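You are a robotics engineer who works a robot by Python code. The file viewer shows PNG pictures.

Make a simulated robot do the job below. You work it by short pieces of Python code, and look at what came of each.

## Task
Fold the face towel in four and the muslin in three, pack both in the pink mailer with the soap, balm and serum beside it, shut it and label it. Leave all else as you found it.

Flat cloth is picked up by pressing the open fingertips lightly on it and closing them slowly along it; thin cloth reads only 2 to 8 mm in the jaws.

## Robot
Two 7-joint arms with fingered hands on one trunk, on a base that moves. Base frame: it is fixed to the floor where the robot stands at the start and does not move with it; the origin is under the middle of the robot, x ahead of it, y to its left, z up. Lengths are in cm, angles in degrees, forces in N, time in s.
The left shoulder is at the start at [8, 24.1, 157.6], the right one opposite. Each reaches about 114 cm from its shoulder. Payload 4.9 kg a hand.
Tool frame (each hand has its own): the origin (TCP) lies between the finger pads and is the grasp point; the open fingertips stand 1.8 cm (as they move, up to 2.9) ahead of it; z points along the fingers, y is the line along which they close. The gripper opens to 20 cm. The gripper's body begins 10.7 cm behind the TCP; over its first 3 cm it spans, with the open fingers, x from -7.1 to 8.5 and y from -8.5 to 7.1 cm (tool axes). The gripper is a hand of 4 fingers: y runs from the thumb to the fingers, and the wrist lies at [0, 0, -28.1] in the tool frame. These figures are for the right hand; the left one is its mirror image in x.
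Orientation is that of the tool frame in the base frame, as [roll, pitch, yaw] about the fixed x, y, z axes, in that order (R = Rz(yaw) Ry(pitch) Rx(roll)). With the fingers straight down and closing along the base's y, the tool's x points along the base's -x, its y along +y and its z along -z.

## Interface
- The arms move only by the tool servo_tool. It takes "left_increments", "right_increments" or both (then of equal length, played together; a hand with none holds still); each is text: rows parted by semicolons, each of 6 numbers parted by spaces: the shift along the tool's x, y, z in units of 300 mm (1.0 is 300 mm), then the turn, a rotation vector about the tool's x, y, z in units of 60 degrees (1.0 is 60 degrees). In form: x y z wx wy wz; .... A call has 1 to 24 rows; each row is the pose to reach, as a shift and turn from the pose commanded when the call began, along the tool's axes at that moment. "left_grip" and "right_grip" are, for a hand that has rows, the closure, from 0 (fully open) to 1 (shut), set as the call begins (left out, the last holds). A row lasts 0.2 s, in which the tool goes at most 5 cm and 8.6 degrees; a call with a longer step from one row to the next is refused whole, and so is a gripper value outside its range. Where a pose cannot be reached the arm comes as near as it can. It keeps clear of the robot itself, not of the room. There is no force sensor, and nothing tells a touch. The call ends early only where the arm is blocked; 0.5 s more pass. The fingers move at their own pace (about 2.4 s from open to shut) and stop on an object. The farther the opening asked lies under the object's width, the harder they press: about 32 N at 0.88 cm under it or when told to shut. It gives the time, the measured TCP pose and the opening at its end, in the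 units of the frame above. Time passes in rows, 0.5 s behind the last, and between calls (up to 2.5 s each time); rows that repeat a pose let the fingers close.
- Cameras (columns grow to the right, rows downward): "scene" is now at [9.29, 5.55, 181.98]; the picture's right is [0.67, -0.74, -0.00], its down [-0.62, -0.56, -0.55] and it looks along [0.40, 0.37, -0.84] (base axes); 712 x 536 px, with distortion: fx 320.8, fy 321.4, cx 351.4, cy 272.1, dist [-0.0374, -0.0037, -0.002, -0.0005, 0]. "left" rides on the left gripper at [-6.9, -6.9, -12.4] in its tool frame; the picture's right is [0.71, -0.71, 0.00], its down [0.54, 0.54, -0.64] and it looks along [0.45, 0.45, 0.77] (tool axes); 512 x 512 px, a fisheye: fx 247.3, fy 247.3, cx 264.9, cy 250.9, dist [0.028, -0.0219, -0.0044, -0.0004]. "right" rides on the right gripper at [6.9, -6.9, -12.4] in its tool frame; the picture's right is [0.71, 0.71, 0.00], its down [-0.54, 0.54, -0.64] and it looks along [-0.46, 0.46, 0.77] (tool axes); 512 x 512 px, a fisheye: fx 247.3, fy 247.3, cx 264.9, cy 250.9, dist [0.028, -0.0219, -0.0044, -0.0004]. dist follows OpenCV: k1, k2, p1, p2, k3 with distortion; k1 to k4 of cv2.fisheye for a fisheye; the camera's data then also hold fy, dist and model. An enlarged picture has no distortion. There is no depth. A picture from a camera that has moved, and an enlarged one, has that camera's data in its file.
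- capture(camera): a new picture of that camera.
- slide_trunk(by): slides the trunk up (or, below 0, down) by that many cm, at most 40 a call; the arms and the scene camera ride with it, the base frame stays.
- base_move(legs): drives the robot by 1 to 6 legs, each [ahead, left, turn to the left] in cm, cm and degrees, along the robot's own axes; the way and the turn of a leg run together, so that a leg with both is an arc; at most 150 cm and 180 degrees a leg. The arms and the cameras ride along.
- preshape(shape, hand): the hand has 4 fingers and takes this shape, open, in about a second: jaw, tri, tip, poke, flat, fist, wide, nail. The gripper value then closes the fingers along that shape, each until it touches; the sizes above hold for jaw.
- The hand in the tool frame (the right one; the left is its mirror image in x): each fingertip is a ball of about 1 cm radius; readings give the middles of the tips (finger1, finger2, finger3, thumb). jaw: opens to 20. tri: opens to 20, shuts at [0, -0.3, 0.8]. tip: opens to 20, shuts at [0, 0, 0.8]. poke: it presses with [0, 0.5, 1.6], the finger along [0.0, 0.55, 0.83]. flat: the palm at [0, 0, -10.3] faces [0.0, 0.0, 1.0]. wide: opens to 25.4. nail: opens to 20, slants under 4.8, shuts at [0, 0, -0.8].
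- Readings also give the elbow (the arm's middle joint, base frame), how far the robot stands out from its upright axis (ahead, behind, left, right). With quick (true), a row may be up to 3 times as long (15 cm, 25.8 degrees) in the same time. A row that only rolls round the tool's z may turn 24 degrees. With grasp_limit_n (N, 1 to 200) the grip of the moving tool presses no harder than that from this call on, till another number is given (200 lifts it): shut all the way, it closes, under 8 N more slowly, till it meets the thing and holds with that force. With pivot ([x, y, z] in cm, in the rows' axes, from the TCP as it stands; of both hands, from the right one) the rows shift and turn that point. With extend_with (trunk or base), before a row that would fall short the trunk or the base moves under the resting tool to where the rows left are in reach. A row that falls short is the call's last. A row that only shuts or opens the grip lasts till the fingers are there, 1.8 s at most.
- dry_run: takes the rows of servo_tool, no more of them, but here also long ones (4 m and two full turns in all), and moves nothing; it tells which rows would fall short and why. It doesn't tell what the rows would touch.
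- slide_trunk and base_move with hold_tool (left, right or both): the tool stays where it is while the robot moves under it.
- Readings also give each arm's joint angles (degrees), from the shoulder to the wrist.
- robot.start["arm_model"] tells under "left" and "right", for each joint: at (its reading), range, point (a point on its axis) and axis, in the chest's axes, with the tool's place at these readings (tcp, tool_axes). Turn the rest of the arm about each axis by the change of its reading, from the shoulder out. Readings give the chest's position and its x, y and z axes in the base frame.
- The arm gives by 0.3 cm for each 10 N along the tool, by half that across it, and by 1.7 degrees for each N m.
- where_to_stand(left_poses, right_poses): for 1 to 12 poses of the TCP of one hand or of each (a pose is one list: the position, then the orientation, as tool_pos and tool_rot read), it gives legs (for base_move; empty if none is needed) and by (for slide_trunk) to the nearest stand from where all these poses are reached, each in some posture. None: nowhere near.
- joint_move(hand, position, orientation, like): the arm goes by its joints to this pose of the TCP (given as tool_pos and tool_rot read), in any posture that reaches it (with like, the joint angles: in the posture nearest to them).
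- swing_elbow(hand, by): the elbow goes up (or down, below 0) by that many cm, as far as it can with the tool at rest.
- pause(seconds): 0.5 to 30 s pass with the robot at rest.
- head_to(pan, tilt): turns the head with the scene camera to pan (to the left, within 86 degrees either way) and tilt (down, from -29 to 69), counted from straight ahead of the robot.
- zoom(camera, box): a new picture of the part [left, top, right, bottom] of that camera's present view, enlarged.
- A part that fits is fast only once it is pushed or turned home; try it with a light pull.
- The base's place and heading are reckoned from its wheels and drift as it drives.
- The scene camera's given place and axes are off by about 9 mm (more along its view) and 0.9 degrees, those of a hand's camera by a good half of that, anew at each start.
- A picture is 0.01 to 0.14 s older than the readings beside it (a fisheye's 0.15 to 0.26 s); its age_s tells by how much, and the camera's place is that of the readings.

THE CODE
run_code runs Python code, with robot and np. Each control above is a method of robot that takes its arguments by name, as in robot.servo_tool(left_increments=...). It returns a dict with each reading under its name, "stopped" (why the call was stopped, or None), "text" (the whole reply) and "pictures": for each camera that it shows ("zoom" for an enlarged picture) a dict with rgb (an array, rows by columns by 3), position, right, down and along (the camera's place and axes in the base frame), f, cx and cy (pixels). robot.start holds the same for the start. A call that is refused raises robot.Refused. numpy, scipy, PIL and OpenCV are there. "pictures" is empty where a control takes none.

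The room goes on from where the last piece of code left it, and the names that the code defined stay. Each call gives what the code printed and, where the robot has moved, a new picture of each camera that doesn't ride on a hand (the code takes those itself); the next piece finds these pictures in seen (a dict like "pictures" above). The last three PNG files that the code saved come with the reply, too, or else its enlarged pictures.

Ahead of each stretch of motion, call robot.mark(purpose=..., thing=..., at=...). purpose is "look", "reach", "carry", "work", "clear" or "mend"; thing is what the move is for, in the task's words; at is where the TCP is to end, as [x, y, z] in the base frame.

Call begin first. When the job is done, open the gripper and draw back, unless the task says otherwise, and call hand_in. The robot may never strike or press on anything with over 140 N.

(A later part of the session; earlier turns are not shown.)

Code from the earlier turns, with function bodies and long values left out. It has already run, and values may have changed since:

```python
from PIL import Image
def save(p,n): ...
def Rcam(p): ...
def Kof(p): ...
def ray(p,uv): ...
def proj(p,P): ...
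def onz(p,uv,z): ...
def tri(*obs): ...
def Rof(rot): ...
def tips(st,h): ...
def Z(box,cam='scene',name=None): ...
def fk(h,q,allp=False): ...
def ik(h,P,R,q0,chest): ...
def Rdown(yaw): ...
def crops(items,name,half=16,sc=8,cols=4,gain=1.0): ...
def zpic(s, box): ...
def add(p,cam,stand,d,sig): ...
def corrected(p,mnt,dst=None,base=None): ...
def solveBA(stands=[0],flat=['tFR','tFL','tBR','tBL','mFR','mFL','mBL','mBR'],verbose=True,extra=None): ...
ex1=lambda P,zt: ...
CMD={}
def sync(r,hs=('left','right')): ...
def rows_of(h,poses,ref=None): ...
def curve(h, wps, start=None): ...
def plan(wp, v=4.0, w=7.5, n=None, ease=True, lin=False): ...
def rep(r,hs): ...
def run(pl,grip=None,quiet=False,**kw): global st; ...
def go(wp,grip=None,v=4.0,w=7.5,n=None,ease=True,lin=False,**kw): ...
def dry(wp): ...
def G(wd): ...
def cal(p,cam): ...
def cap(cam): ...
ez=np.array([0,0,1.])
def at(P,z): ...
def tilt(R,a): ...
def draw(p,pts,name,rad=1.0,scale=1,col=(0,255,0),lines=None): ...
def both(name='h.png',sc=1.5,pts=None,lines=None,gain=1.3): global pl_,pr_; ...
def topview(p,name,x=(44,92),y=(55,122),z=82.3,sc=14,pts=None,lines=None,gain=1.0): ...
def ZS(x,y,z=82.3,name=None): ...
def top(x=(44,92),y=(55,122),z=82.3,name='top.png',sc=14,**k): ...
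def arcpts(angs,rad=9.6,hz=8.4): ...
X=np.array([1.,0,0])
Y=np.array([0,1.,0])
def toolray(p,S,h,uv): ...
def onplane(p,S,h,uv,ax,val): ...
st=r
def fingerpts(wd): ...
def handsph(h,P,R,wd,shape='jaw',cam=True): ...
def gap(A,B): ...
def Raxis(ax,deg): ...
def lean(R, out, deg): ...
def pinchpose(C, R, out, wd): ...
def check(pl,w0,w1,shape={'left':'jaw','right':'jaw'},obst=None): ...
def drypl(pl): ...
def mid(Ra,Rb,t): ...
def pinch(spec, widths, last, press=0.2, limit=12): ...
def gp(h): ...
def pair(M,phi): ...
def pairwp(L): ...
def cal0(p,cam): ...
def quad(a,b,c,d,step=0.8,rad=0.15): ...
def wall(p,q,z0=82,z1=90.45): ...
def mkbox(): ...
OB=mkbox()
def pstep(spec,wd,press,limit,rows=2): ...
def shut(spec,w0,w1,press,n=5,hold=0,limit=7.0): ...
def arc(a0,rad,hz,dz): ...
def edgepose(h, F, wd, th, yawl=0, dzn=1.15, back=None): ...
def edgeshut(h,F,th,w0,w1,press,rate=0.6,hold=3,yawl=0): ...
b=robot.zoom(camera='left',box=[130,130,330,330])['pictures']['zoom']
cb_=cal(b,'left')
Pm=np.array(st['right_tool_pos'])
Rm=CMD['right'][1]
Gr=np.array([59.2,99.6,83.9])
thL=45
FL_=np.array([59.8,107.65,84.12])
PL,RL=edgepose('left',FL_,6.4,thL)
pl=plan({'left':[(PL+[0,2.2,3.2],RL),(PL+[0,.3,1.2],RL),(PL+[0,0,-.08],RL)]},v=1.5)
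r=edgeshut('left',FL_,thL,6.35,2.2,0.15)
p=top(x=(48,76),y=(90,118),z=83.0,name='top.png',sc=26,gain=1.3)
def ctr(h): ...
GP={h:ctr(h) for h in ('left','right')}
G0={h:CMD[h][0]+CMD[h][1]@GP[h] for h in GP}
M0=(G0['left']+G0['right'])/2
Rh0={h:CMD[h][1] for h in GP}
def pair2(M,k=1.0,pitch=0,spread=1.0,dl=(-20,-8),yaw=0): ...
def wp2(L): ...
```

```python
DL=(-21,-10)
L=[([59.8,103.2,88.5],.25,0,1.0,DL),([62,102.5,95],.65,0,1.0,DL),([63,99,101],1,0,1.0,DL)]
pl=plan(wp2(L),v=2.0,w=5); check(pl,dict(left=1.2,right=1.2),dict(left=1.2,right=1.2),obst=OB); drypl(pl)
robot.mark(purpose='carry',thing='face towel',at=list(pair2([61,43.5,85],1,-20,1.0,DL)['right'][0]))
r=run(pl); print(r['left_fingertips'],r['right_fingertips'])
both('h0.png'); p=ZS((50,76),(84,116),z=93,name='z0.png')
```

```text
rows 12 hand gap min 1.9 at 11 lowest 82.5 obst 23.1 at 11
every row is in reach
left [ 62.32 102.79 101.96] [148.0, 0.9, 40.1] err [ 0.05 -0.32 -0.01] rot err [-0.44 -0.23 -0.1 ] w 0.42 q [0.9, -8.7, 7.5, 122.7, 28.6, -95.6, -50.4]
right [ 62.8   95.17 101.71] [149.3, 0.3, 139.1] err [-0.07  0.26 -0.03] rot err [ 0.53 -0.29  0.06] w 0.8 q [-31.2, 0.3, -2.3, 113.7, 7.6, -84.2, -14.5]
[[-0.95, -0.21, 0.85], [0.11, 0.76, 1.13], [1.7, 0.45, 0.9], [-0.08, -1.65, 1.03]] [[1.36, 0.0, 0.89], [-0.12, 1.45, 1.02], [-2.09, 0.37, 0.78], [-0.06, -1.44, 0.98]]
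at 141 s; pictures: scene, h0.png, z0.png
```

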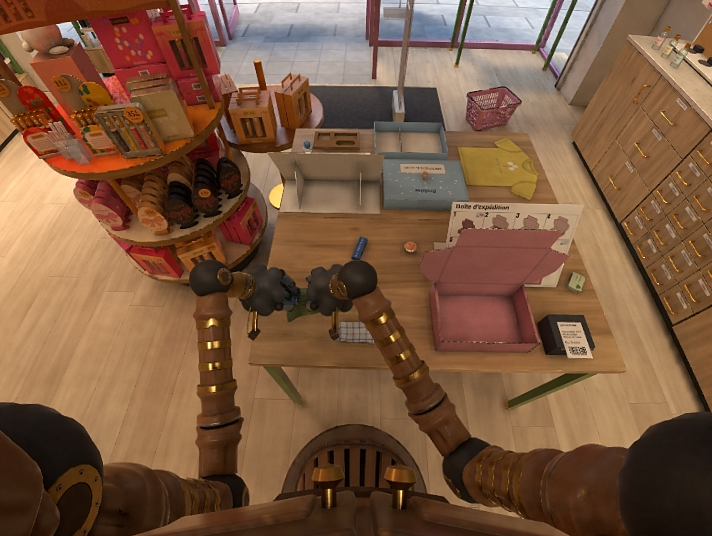

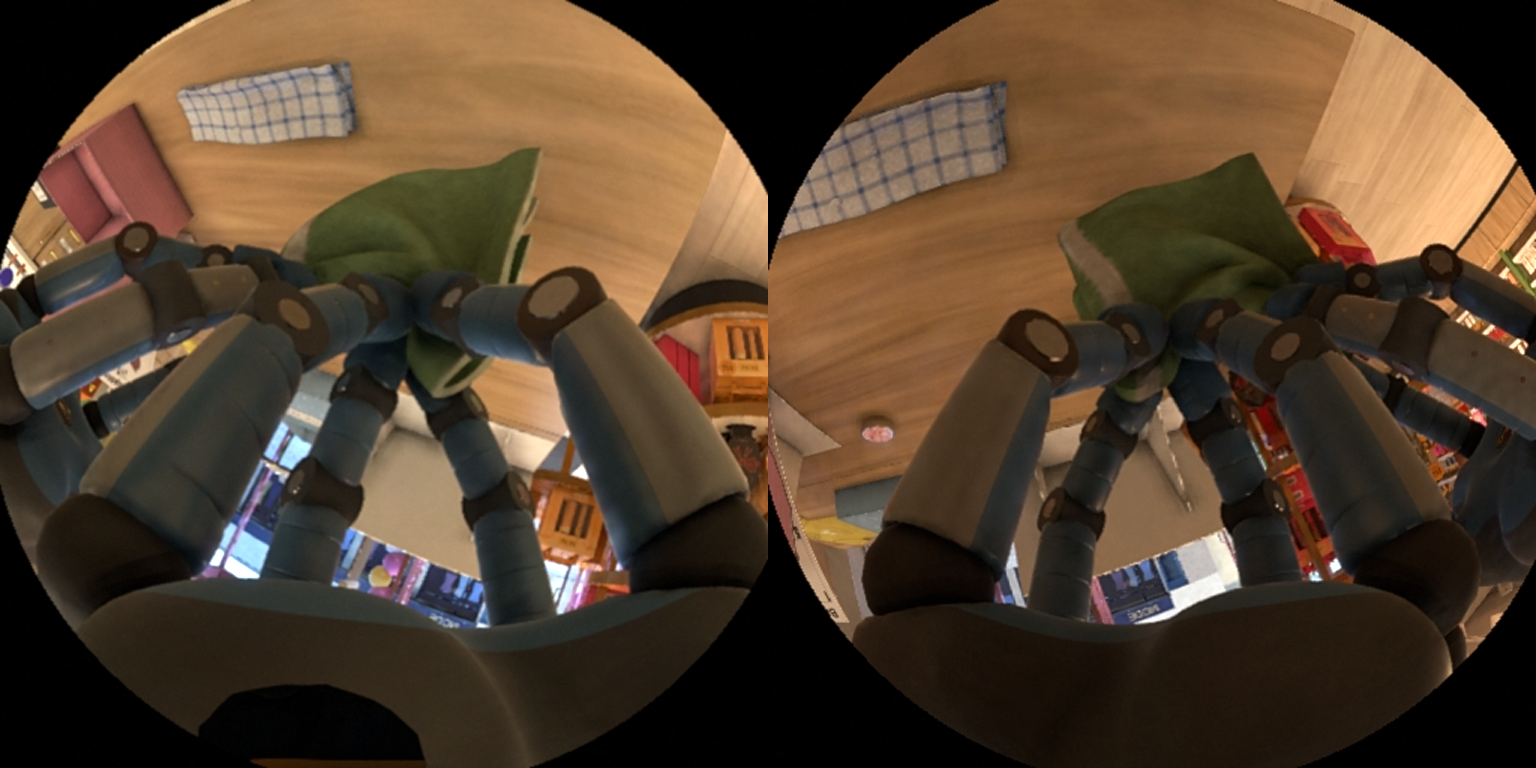

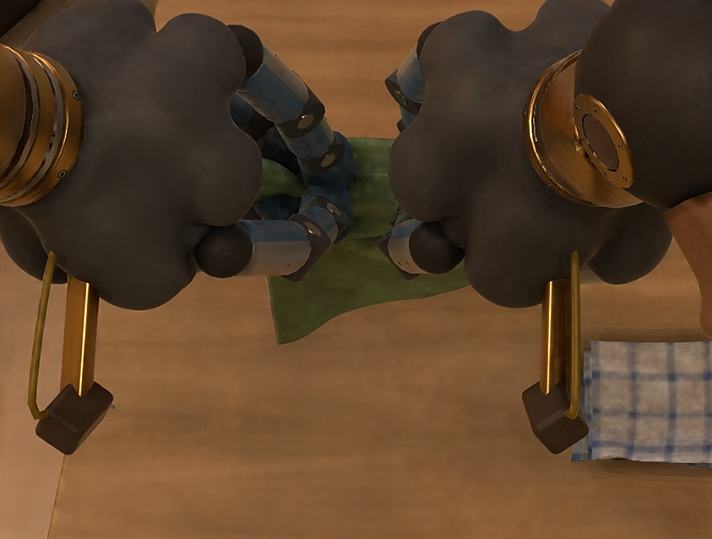

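```python
cr=cal(pr_,'right'); cl=cal(pl_,'left')
print('bottom layer left',tri((p,(277,345)),(cl,(541/1.5,149/1.5)),(cr,((1252-768)/1.5,153/1.5))))
print('right corner',tri((cl,(284/1.5,250/1.5)),(cr,((1060-768)/1.5,232/1.5))))
a=robot.zoom(camera='right',box=[170,90,370,290])['pictures']['zoom']; b=robot.zoom(camera='left',box=[180,80,380,280])['pictures']['zoom']
Image.fromarray(np.clip(np.hstack([b['rgb'],a['rgb']])*1.9,0,255).astype(np.uint8)).save('z0.png')
topview(cl,'top.png',(50,68),(64,96),82.3,26,gain=1.3)
cm=cl
for n,uv in [('L far',(354,133)),('L near',(350,62)),('R near',(178,96)),('R far',(195,140))]: print(n,onz(cl,np.array(uv)/1.5,82.3))
```

```text
bottom layer left (array([ 59.66, 105.74,  89.13]), [0.13, 0.06, 0.08])
right corner (array([61.91, 92.54, 96.11]), [1.93, 1.93])
L far [62.88 89.63 82.3 ]
L near [56.21 90.77 82.3 ]
R near [55.38 68.46 82.3 ]
R far [61.73 67.87 82.3 ]
at 141 s; pictures: z0.png, top.png
```

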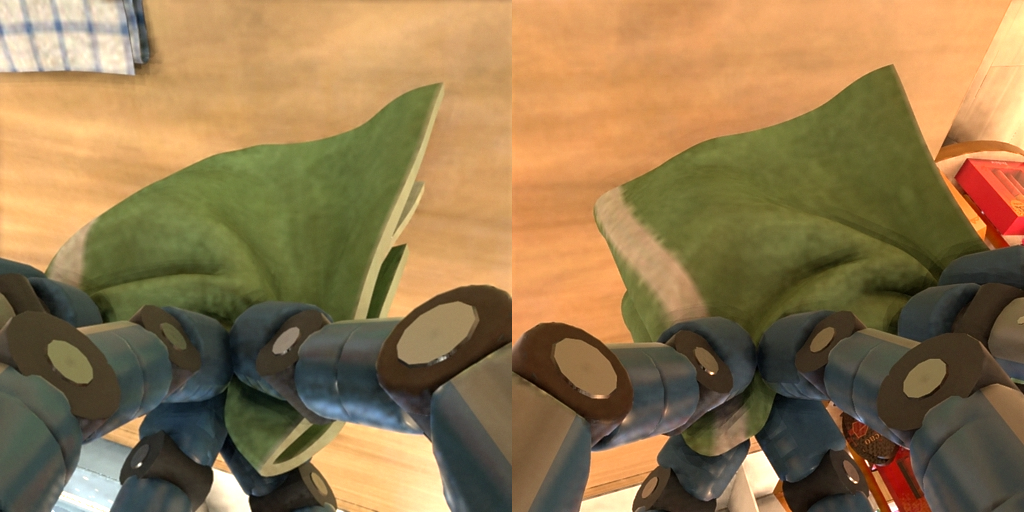

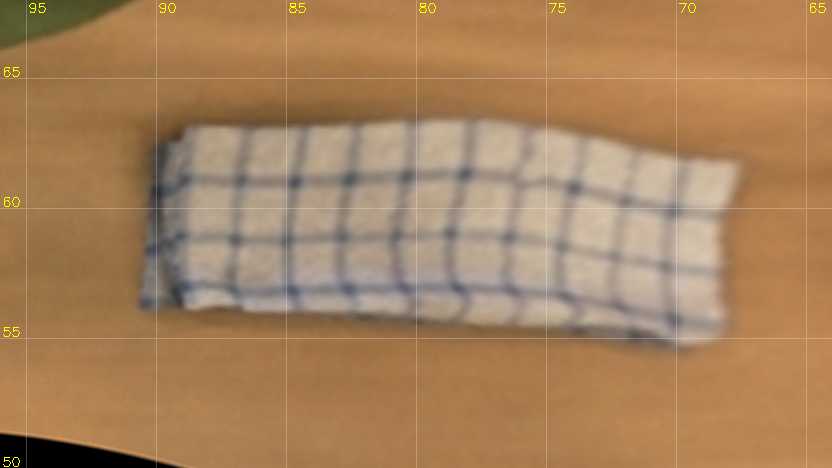

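```python
print(onz(cr,((1060-768)/1.5,232/1.5),89.8))
SP=0.5; YC=43.5
L1=[([63,85,104],1,0,SP,DL),([63.5,60,105],1,3,SP,DL),([66,YC+1,104.5],1,12,SP,DL),([69.8,YC,100],1,22,SP,DL),([70.6,YC,96],1,24,SP,DL)]
pl1=plan(wp2(L1),v=3.0,w=5); check(pl1,dict(left=1.2,right=1.2),dict(left=1.2,right=1.2),obst=OB); drypl(pl1)
L2=[([70.4,YC,94.2],1,22,SP,DL)]+[([70.6-11.0*np.sin(np.radians(a)),YC,82.5+11.4*np.cos(np.radians(a))],1,pt,SP,DL) for a,pt in [(15,12),(30,0),(45,-11),(60,-19),(72,-24),(78,-25)]]
for a in L2:
    w=pair2(*a); S={h:handsph(h,*w[h],1.2) for h in w}; S4={h:handsph(h,*w[h],4) for h in w}
    print(np.round(a[0],1),a[2],'gap %.1f'%gap(S['left'],S['right']),'box %.1f %.1f'%(gap(S['left'],OB),gap(S['right'],OB)),'open: gap %.1f'%gap(S4['left'],S4['right']),'box %.1f %.1f'%(gap(S4['left'],OB),gap(S4['right'],OB)))
dry(wp2([L1[1],L1[2],L1[-1]]+L2));
```

```text
[64.4  92.88 89.8 ]
rows 27 hand gap min 1.3 at 9 lowest 93.7 obst 0.8 at 26
every row is in reach
[70.4 43.5 94.2] 22 gap 1.4 box 1.7 0.9 open: gap 0.2 box 0.7 0.0
[67.8 43.5 93.5] 12 gap 1.4 box 3.9 3.2 open: gap 0.2 box 3.2 2.5
[65.1 43.5 92.4] 0 gap 1.4 box 5.0 4.3 open: gap 0.2 box 4.3 3.5
[62.8 43.5 90.6] -11 gap 1.4 box 3.8 3.7 open: gap 0.2 box 3.1 3.0
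[61.1 43.5 88.2] -19 gap 1.4 box 1.7 2.3 open: gap 0.2 box 1.1 1.6
[60.1 43.5 86. ] -24 gap 1.4 box 0.6 1.3 open: gap 0.2 box -0.0 0.6
[59.8 43.5 84.9] -25 gap 1.4 box 0.4 1.1 open: gap 0.2 box -0.2 0.4
every row is in reach
left fingertips at the last pose, as now bent (base frame): [[58.7, 46.5, 85.3], [60.1, 46.5, 85.0], [60.9, 47.8, 84.6], [58.2, 48.0, 84.5]]
right fingertips at the last pose, as now bent (base frame): [[59.1, 40.9, 85.1], [61.1, 40.8, 84.9], [61.8, 38.8, 84.3], [59.0, 39.0, 84.4]]
at 141 s; pictures: scene
```

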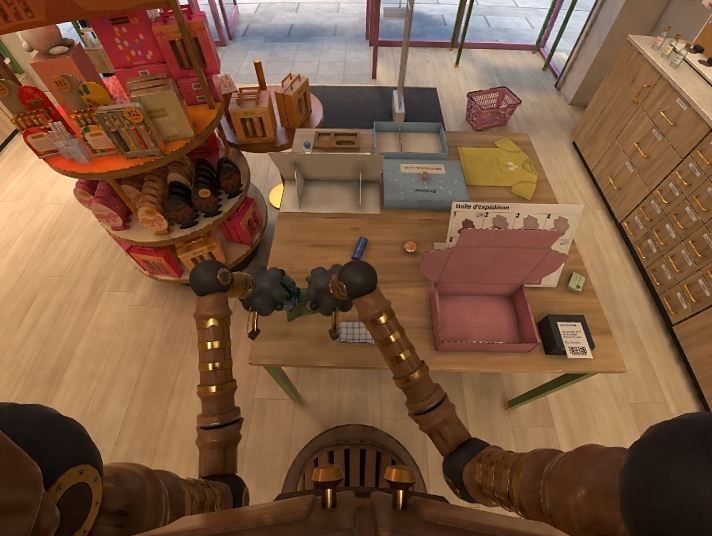

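```python
r=run(pl1)
both('h0.png'); p=ZS((52,78),(26,62),z=88,name='z0.png')
```

```text
left [69.59 46.88 96.73] [132.4, -17.0, 42.2] err [ 0.09 -0.48  0.  ] rot err [-0.31  0.18 -0.39] w 0.44 q [-35.6, 21.4, -28.3, 73.6, -19.6, -50.5, 17.5]
right [70.21 39.58 96.21] [133.3, 18.0, 136.2] err [-0.   -0.08 -0.27] rot err [ 0.4   0.03 -0.06] w 0.79 q [1.4, 1.6, 41.3, 97.0, 45.9, -82.3, -96.7]
at 148 s; pictures: scene, h0.png, z0.png
```

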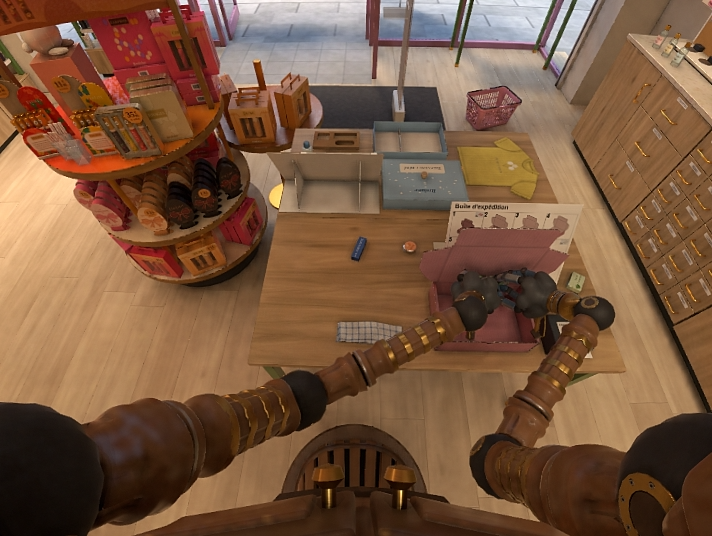

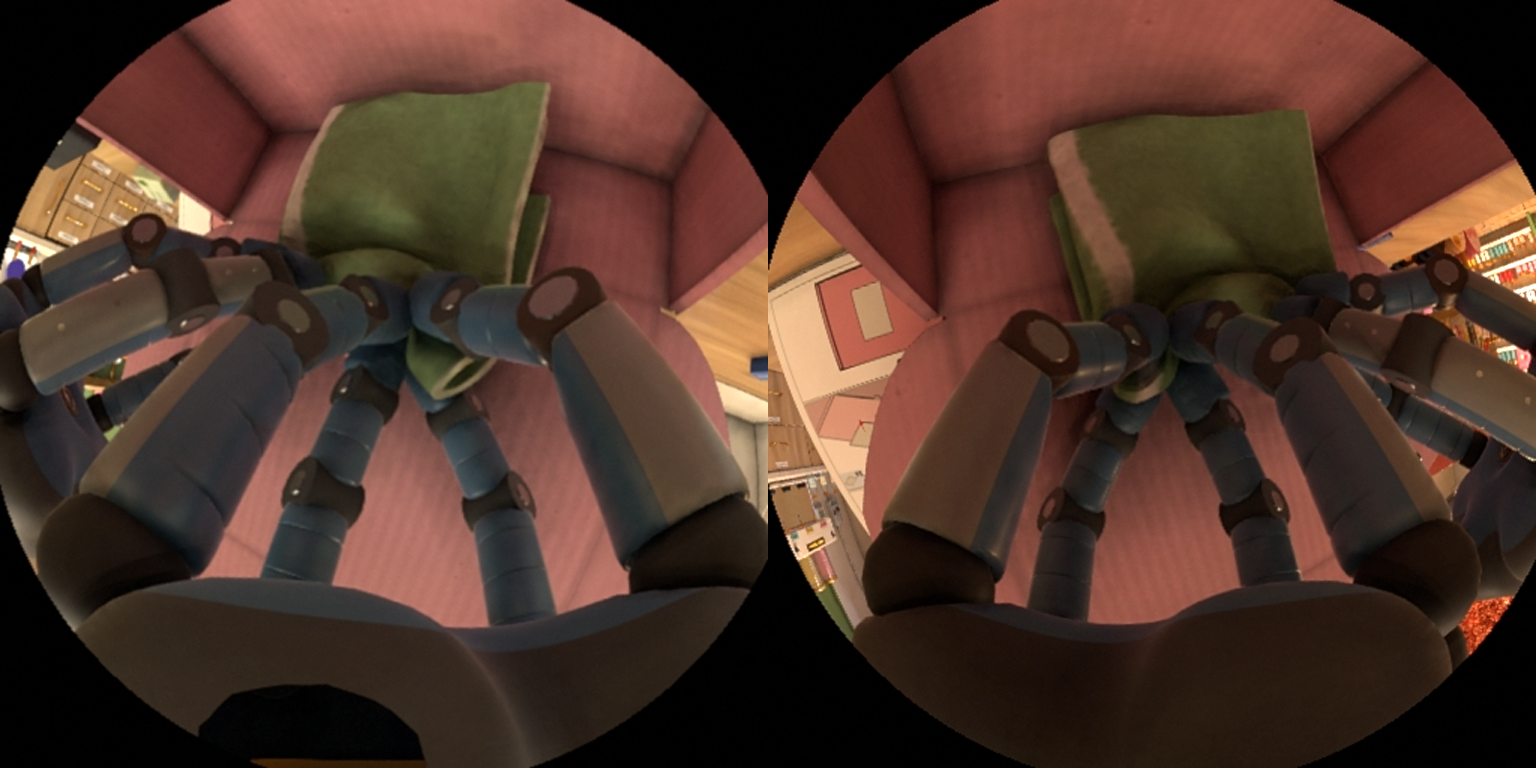

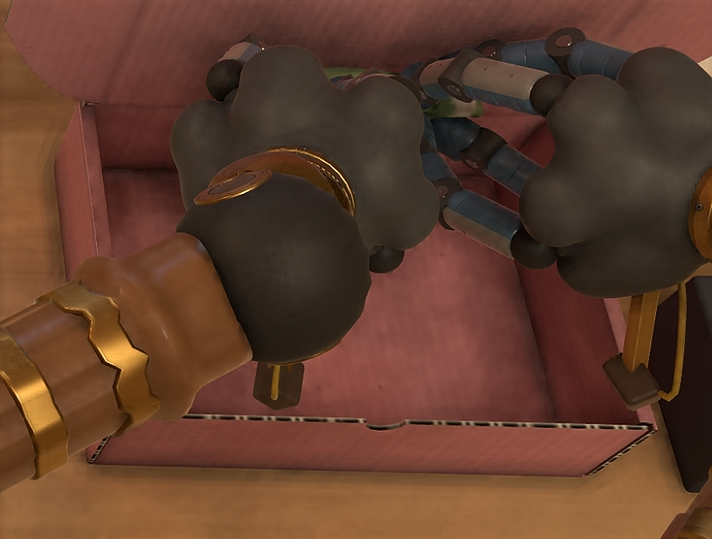

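```python
cr=cal(pr_,'right'); cl=cal(pl_,'left')
def T2(l,r): return tri((cl,np.array(l)/1.5),(cr,(np.array(r)-[768,0])/1.5))
print('left corner',T2((549,83),(1307,110))); print('right corner',T2((333,106),(1066,131)))
print('floor BR',T2((273,132),(934,183))); print('floor BL',T2((671,182),(1320,155))); print('hinge R',T2((231,222),(940,319)))
```

```text
left corner (array([66.81, 50.49, 84.65]), [0.09, 0.09])
right corner (array([69.99, 37.93, 83.65]), [0.07, 0.07])
floor BR (array([73.03, 30.42, 82.78]), [0.04, 0.04])
floor BL (array([73.62, 58.16, 82.42]), [0.12, 0.12])
hinge R (array([73.77, 30.01, 90.76]), [0.02, 0.02])
at 148 s; pictures: none, as the robot has not moved
```

```python
def pair3(M,pitch,yaw=0,dz=0,spread=SP):
    w=pair2(M,1,pitch,spread,DL,yaw); return {'left':(w['left'][0]-ez*dz/2,w['left'][1]),'right':(w['right'][0]+ez*dz/2,w['right'][1])}
def wp3(L):
    W=[pair3(*a) for a in L]; return {h:[w[h] for w in W] for h in GP}
L2=[([70.7,YC,95.0],25,-13,1.0),([70.5,YC,94.0],25,-13,1.0)]
for a,pt,yw,dz in [(0,20,-11,.9),(12,10,-8,.7),(25,-1,-5,.5),(38,-13,-3,.3),(50,-24,-1,.1),(62,-33,0,0),(71,-38,0,0),(78,-40,0,0)]:
    rr=11.5-0.9*(a/78); L2.append(([68.5-rr*np.sin(np.radians(a)),YC,82.45+11.5*np.cos(np.radians(a))],pt,yw,dz))
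L2.append(([60.6,YC,84.7],-34,0,0))
for a in L2:
    w=pair3(*a); S={h:handsph(h,*w[h],1.2) for h in w}
    print(np.round(a[0],1),a[1],'gap %.1f'%gap(S['left'],S['right']),'box %.1f %.1f'%(gap(S['left'],OB),gap(S['right'],OB)))
pl2=plan(wp3(L2[:-1]),v=1.3,w=4.5); print(len(pl2['left'])); drypl(pl2)
```

```text
[70.7 43.5 95. ] 25 gap 1.4 box 0.1 1.8
[70.5 43.5 94. ] 25 gap 1.4 box 0.3 1.9
[68.5 43.5 94. ] 20 gap 1.4 box 2.1 3.7
[66.1 43.5 93.7] 10 gap 1.4 box 4.0 5.3
[63.8 43.5 92.9] -1 gap 1.4 box 4.9 5.1
[61.7 43.5 91.5] -13 gap 1.4 box 4.1 4.1
[60.1 43.5 89.8] -24 gap 1.4 box 2.6 3.0
[59.  43.5 87.8] -33 gap 1.4 box 1.2 1.8
[58.4 43.5 86.2] -38 gap 1.4 box 0.4 1.0
[58.1 43.5 84.8] -40 gap 1.3 box 0.0 0.7
[60.6 43.5 84.7] -34 gap 1.4 box 1.9 1.7
24
every row is in reach
at 148 s; pictures: scene
```

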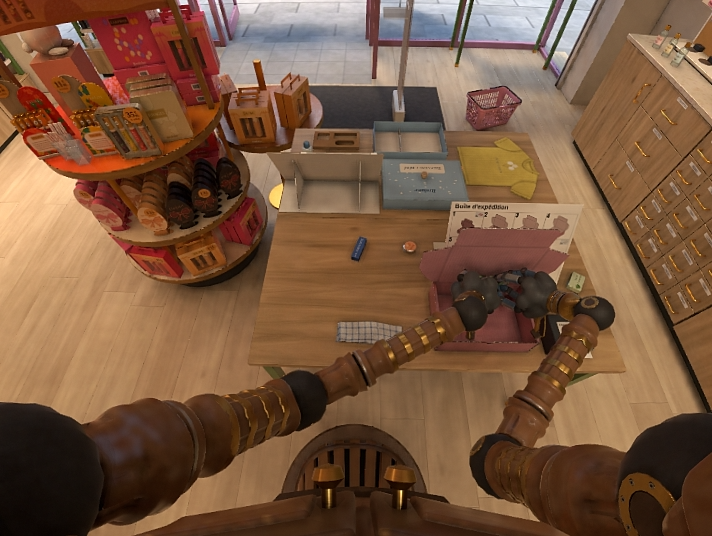

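```python
L2[0][0][0]=70.3; L2[1][0][0]=70.1
for i,x in ((-4,59.2),(-3,58.8),(-2,58.6)): L2[i][0][0]=x
r=run(plan(wp3(L2[:5]),v=1.2,w=4.5))
both('h0.png')
cr=cal(pr_,'right'); cl=cal(pl_,'left')
```

```text
left [63.39 47.11 93.65] [148.8, 1.5, 35.2] err [ 0.01 -0.29  0.05] rot err [-0.24 -0.23 -0.01] w 0.44 q [-33.1, 23.9, -27.6, 73.8, 9.6, -63.6, 5.4]
right [63.26 39.77 93.68] [150.1, -0.5, 134.2] err [-0.05  0.08 -0.19] rot err [ 0.44 -0.2   0.15] w 0.73 q [0.8, 3.2, 40.6, 100.3, 28.2, -99.3, -79.9]
at 151 s; pictures: scene, h0.png
```

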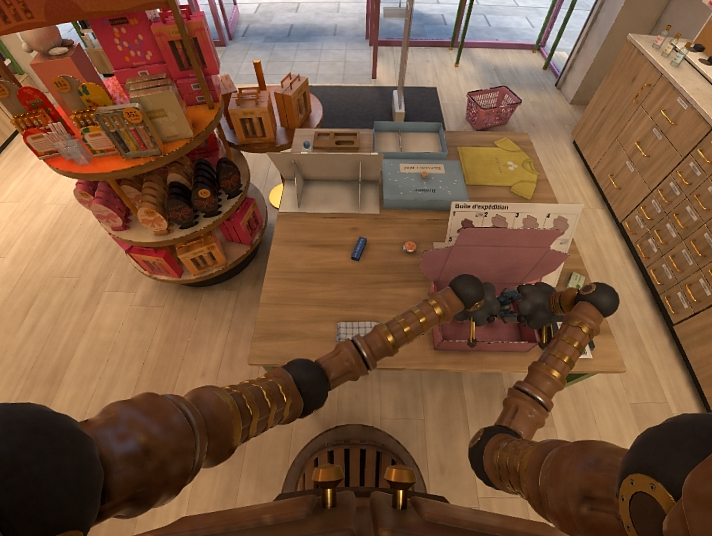

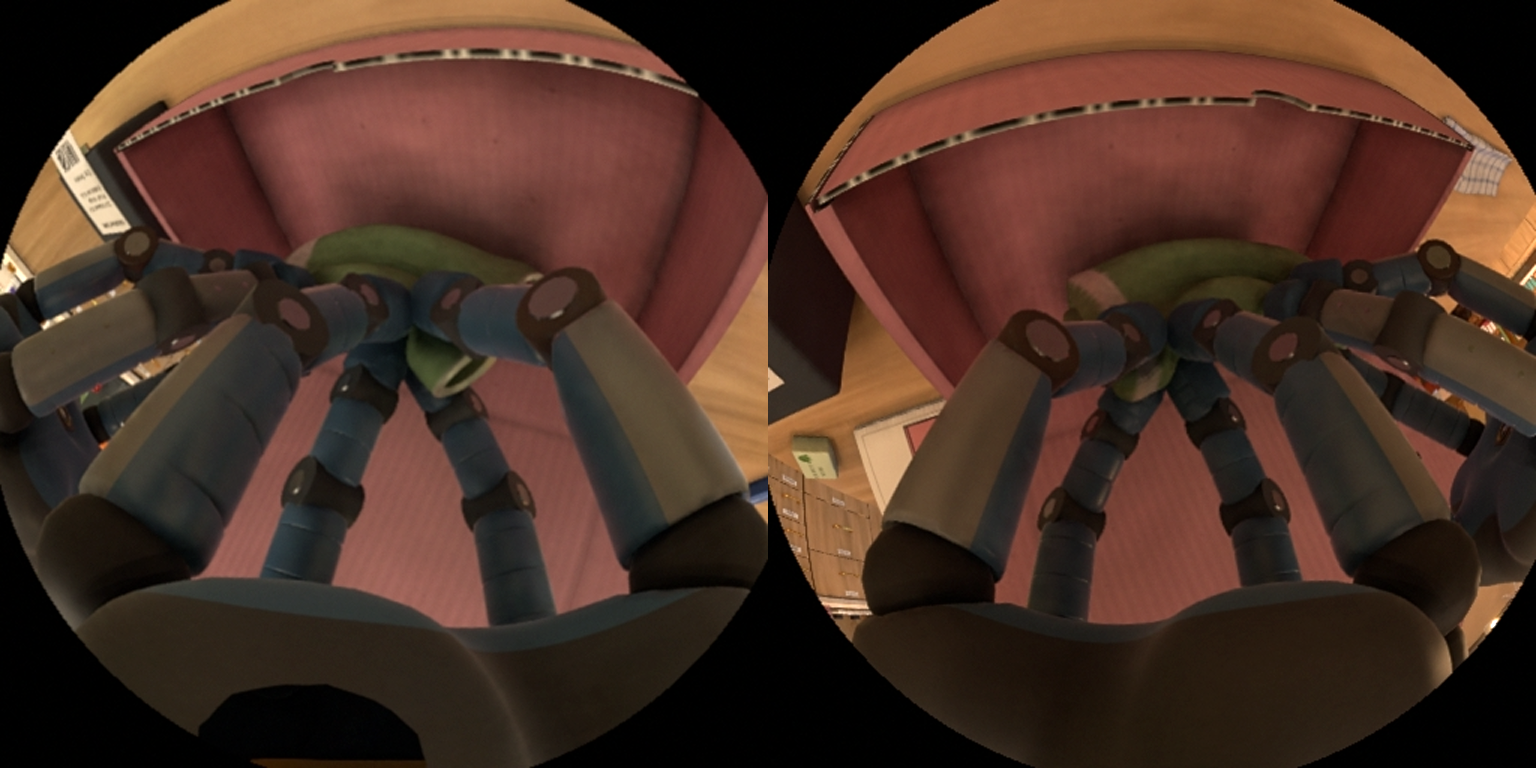

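```python
r=run(plan(wp3(L2[5:]),v=1.2,w=4.5))
both('h0.png'); p=ZS((52,78),(26,62),z=85,name='z0.png')
```

```text
left [60.54 46.9  85.98] [171.9, 26.3, 46.0] err [ 0.06 -0.46  0.26] rot err [-0.38  0.04  0.21] w 0.44 q [-38.5, 39.1, -18.3, 37.5, 39.2, -66.2, -1.7]
right [60.85 39.54 85.73] [173.5, -25.1, 133.9] err [-0.11 -0.12  0.15] rot err [ 0.47  0.25 -0.05] w 0.75 q [26.7, 17.8, 7.5, 71.0, 10.2, -111.2, -73.9]
at 154 s; pictures: scene, h0.png, z0.png
```

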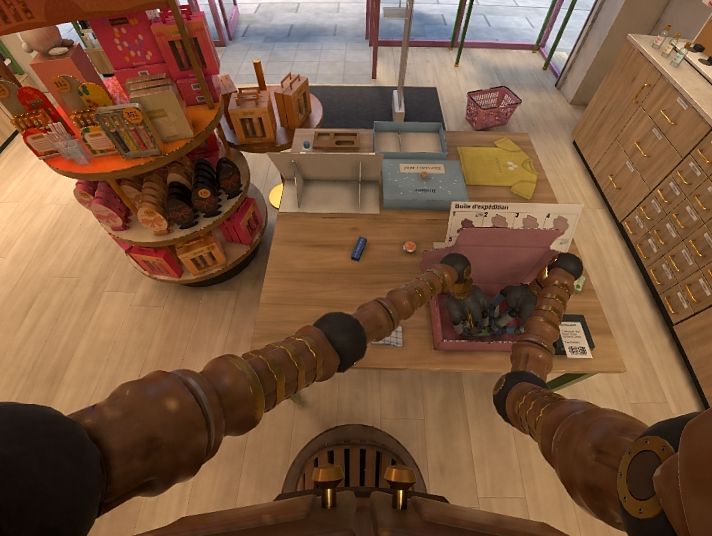

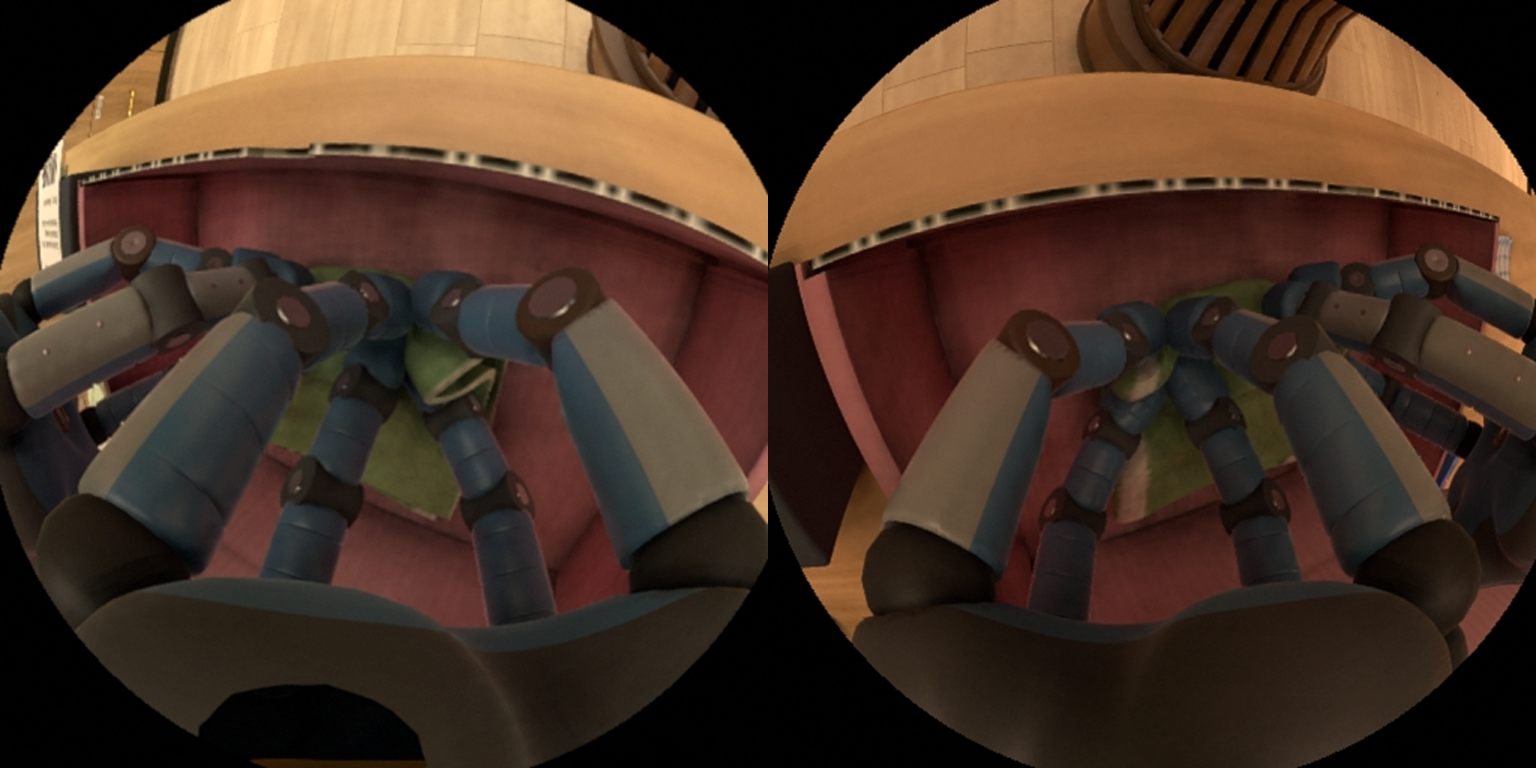

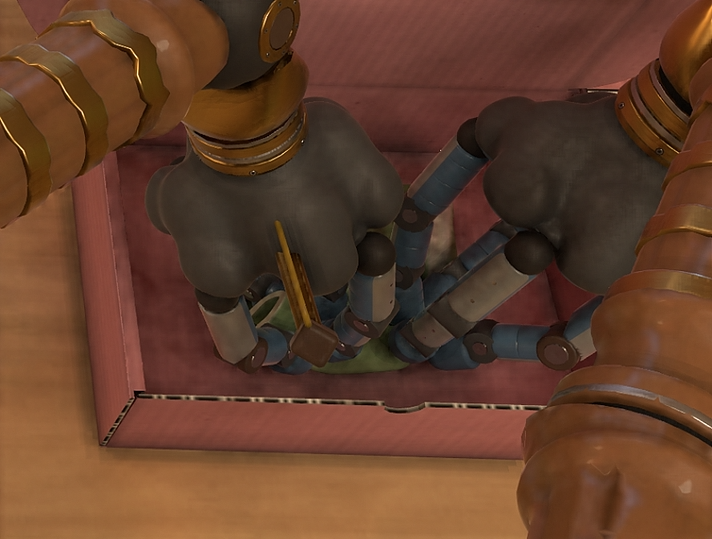

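```python
L3=[([60.8,YC,85.2],-33,0,0,1.0),([61,YC,85.8],-32,0,0,1.5),([61.2,YC,87],-30,0,0,1.8),([61.5,YC,90],-27,0,0,2.4),([61.5,YC+.5,95],-23,0,0,4),([61,YC+7,99],-21,0,0,7)]
pl=plan(wp3(L3),v=2.2,w=5); pl={h:[pair3(*L3[0])[h],pair3(*L3[1])[h]]+plan_[h] for plan_ in [None] for h in ()} or pl
W=[pair3(*a) for a in L3]
save_cmd=dict(CMD); CMD.update(W[1]); tail=plan(wp3(L3[2:]),v=2.6,w=5,ease=True); CMD.update(save_cmd)
pl={h:[W[0][h],W[1][h]]+tail[h] for h in GP}
check(pl,dict(left=1.2,right=1.2),dict(left=4.2,right=4.2),obst=OB)
robot.mark(purpose='clear',thing='face towel',at=list(pl['right'][-1][0]))
r=run(pl,grip=G(4.2),grasp_limit_n=12)
both('h0.png'); p=ZS((52,78),(26,62),z=85,name='z0.png')
```

```text
rows 11 hand gap min 1.3 at 1 lowest 83.4 obst 1.0 at 2
left [ 60.66  57.46 100.  ] [162.4, 16.5, 42.5] err [ 0.02 -0.15 -0.04] rot err [ 0.06 -0.15  0.16] w 4.34 q [-25.3, 19.8, -21.9, 89.9, 23.2, -89.5, 5.6]
right [61.19 43.38 99.74] [163.9, -15.2, 137.2] err [ 0.03 -0.03 -0.12] rot err [ 0.   -0.12 -0.02] w 4.23 q [77.9, 15.6, -55.2, 102.2, 36.9, -115.7, -54.4]
at 158 s; pictures: scene, h0.png, z0.png
```

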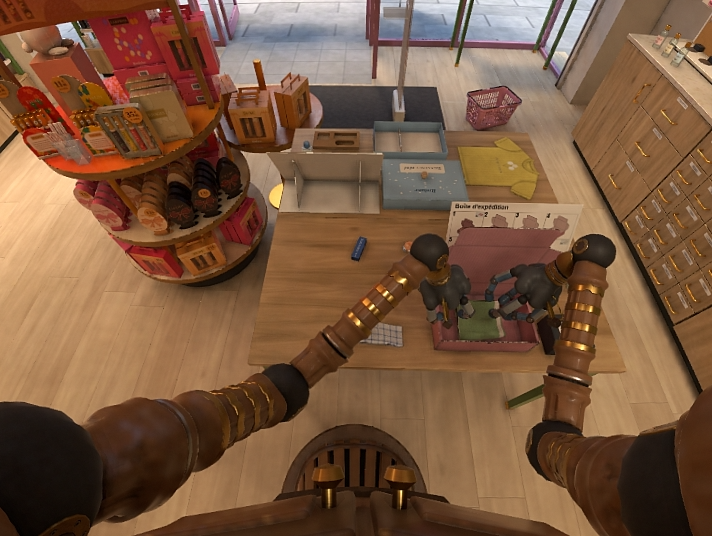

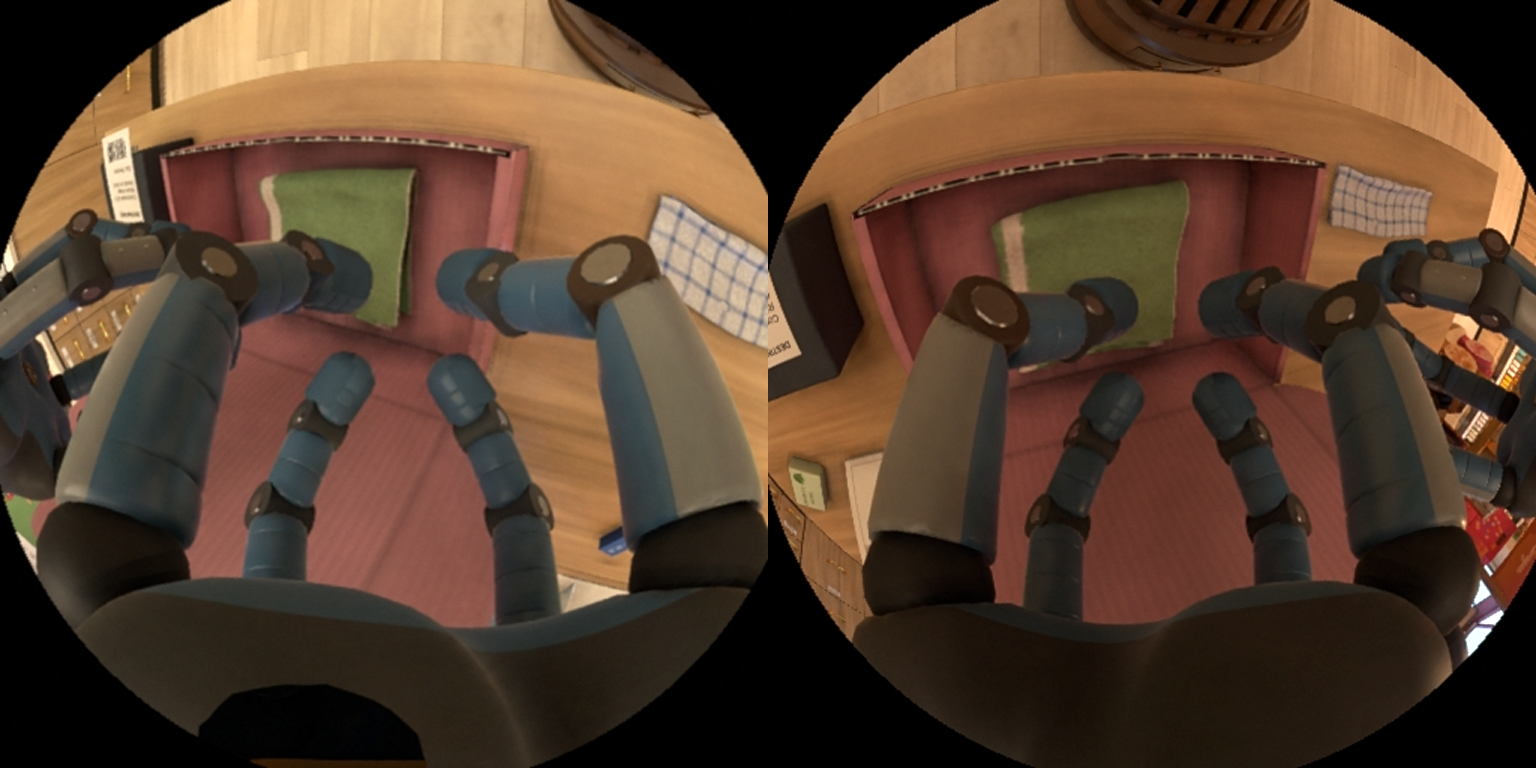

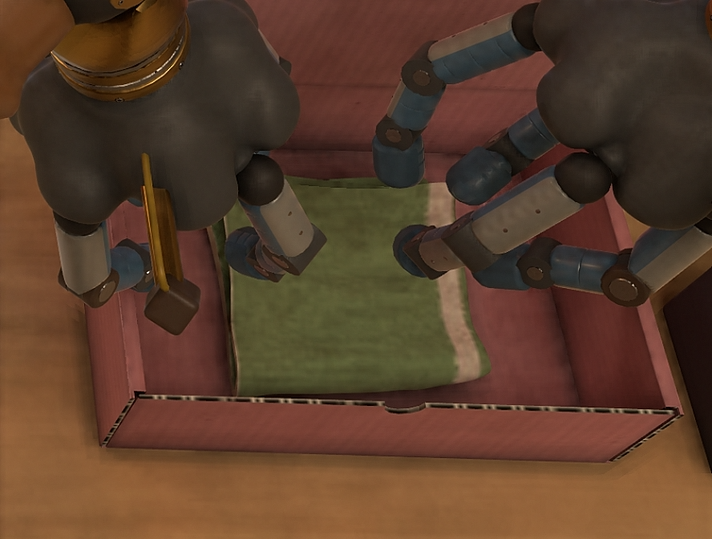

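```python
cr=cal(pr_,'right'); cl=cal(pl_,'left')
a=topview(cl,None,(50,78),(26,62),83.6,16,gain=1.4); b=topview(cr,None,(50,78),(26,62),83.6,16,gain=1.4); Image.fromarray(np.hstack([a,b])).save('top.png')
def endpose(h,I,wd,lx,ly=0,yawl=0):
    # I: centre of the lower inner tip; lower tips lie along the strip
    out=Raxis(ez,yawl)@(Y if h=='left' else -Y); xx=Raxis(ez,yawl)@X
    R=lean(lean(Rdown((-135 if h=='left' else -45)+yawl),-xx,lx),out,ly)
    rt=wd/2+1; T=np.array([[rt,0,.8],[0,rt,.8],[-rt,0,.8],[0,-rt,.8]])@R.T
    o=np.argsort(T@xx)[:2]; k=o[np.argmin(T[o]@out)]
    return np.array(I)-T[k],R
WE=5.4; sp=(WE/2+1)*2**.5
IL=np.array([59.55,89.5-sp,83.25]); IR=np.array([59.0,69.6+sp,83.25]); yl=-3.0
for w,ly in [(5.4,0),(4.2,0),(3,1.5),(1.8,4),(0.8,7)]:
    A=handsph('left',*endpose('left',IL,w,11,ly,yl),w); Bq=handsph('right',*endpose('right',IR,w,11,ly,yl),w); print(w,ly,round(gap(A,Bq),2),round(gap(Bq,OB),2))
```

```text
5.4 0 1.7 6.36
4.2 0 1.23 6.98
3 1.5 1.09 7.45
1.8 4 1.37 7.94
0.8 7 1.8 8.25
at 158 s; pictures: top.png
```

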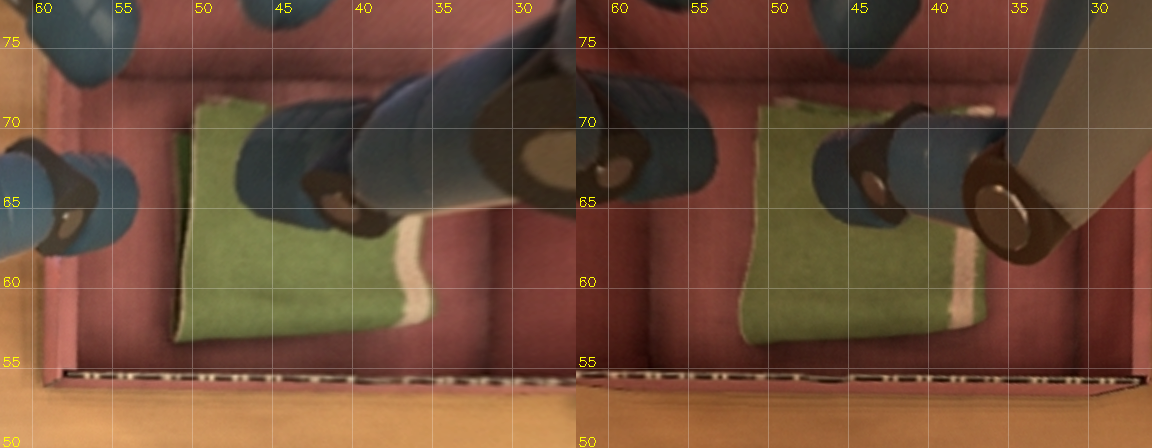

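```python
IL=np.array([59.65,89.5-sp,83.2]); IR=np.array([59.15,69.6+sp,83.2]); YL={'left':-1,'right':-6}; II={'left':IL,'right':IR}
PL,RL=endpose('left',IL,WE,11,0,YL['left']); PR,RR=endpose('right',IR,WE,11,0,YL['right'])
wp={'left':[(np.array([60.5,78,97]),mid(CMD['left'][1],RL,.55)),(PL+[0,.6,4.5],RL),(PL+[0,0,1],RL),(PL+[0,0,-.25],RL)],
    'right':[(np.array([60.5,63,97.5]),mid(CMD['right'][1],RR,.55)),(PR+[0,-.4,5],RR),(PR+[0,0,1],RR),(PR+[0,0,-.25],RR)]}
pl=plan(wp,v=3.0); check(pl,dict(left=4.3,right=4.3),dict(left=WE,right=WE),obst=OB); drypl(pl)
robot.mark(purpose='reach',thing='muslin',at=list(PR))
r=run(pl,grip=G(WE),grasp_limit_n=7); print(tips(r,'left'),tips(r,'right'))
both('h0.png')
```

```text
rows 16 hand gap min 1.4 at 15 lowest 81.8 obst 4.6 at 7
every row is in reach
left [62.11 86.75 84.43] [172.3, -7.8, 44.6] err [-0.   -0.09  0.2 ] rot err [0.12 0.06 0.09] w 5.6 q [-10.4, -0.2, -17.9, 94.7, -5.2, -84.8, -17.8]
right [61.18 72.15 84.3 ] [172.0, 7.8, 128.5] err [-0.1   0.17  0.07] rot err [ 0.07 -0.16  0.05] w 5.48 q [64.2, -19.1, -63.3, 100.6, -17.6, -80.5, -41.7]
[[59.83 84.2  83.19]
 [64.72 84.06 84.1 ]
 [64.84 89.32 84.14]
 [59.84 89.38 83.31]] [[59.19 74.92 83.06]
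 [64.16 74.45 84.02]
 [63.71 69.34 83.99]
 [58.57 69.86 83.12]]
at 162 s; pictures: scene, h0.png
```

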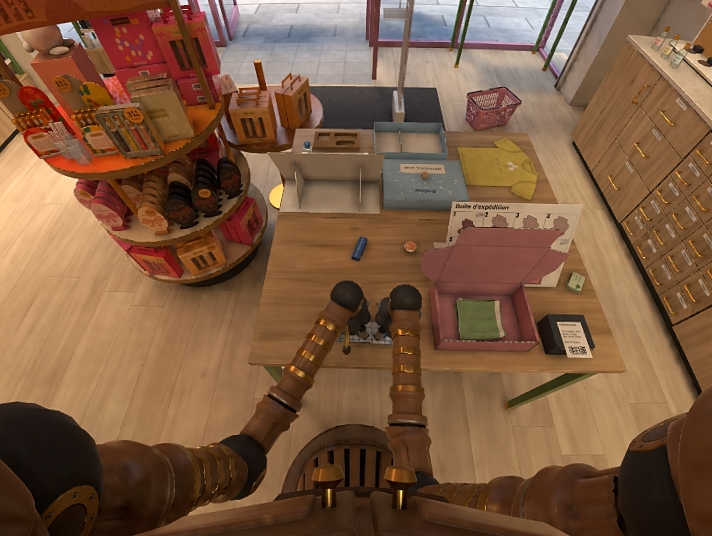

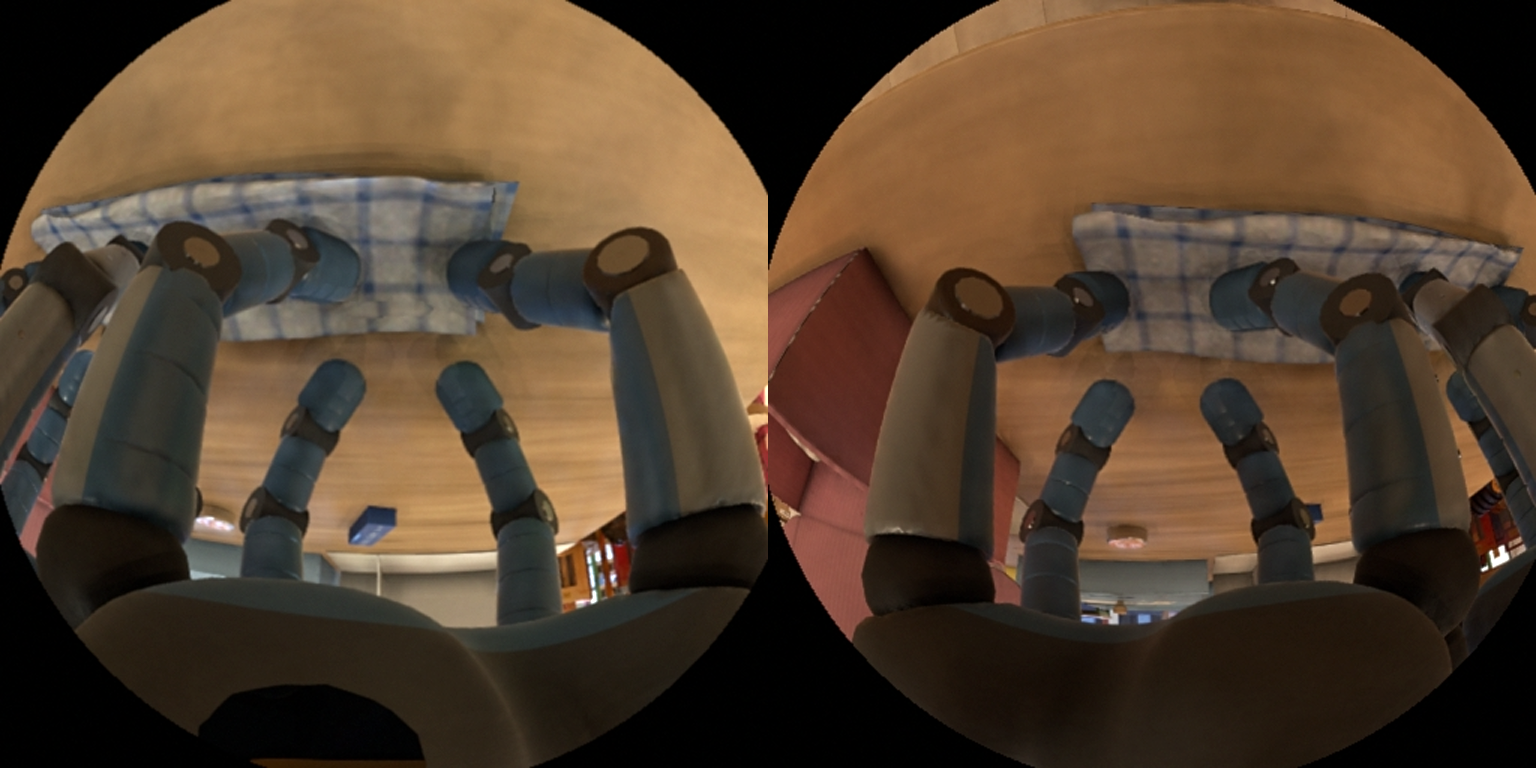

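```python
ws=[4.8,4.2,3.6,3.0,2.4,1.8,1.2,0.9,0.8,0.8]
pl={h:[] for h in II}
for w in ws:
    ly=np.interp(w,[0.8,1.8,3,4],[6,3.5,1.2,0])
    for h in II:
        P,R=endpose(h,II[h],w,11,ly,YL[h]); pr=(0.3 if h=='left' else 0.33)*np.interp(w,[0.8,2.4],[0.2,1]); pl[h].append((P-[0,0,pr],R))
robot.mark(purpose='work',thing='muslin',at=list(pl['right'][-1][0]))
r=run(pl,grip=1.0,grasp_limit_n=7.0); print(r['left_fingertips'],r['right_fingertips'])
both('h0.png')
```

```text
left [60.5  85.19 84.27] [168.0, -3.5, 44.8] err [ 0.01 -0.15  0.26] rot err [ 0.05 -0.01 -0.14] w 0.03 q [-9.7, -2.9, -17.1, 97.1, -0.3, -81.8, -19.0]
right [59.78 73.71 84.22] [168.0, 3.6, 128.3] err [-0.07  0.04  0.22] rot err [-0.13 -0.06  0.24] w 0.12 q [62.0, -22.0, -57.7, 102.6, -12.5, -79.3, -45.5]
[[-1.5, 0.22, 1.06], [0.0, 1.31, 1.0], [1.35, 0.14, 0.97], [0.04, -1.06, 0.86]] [[1.47, 0.13, 0.87], [0.0, 1.12, 0.97], [-1.4, 0.23, 1.02], [0.05, -1.03, 0.86]]
at 165 s; pictures: scene, h0.png
```

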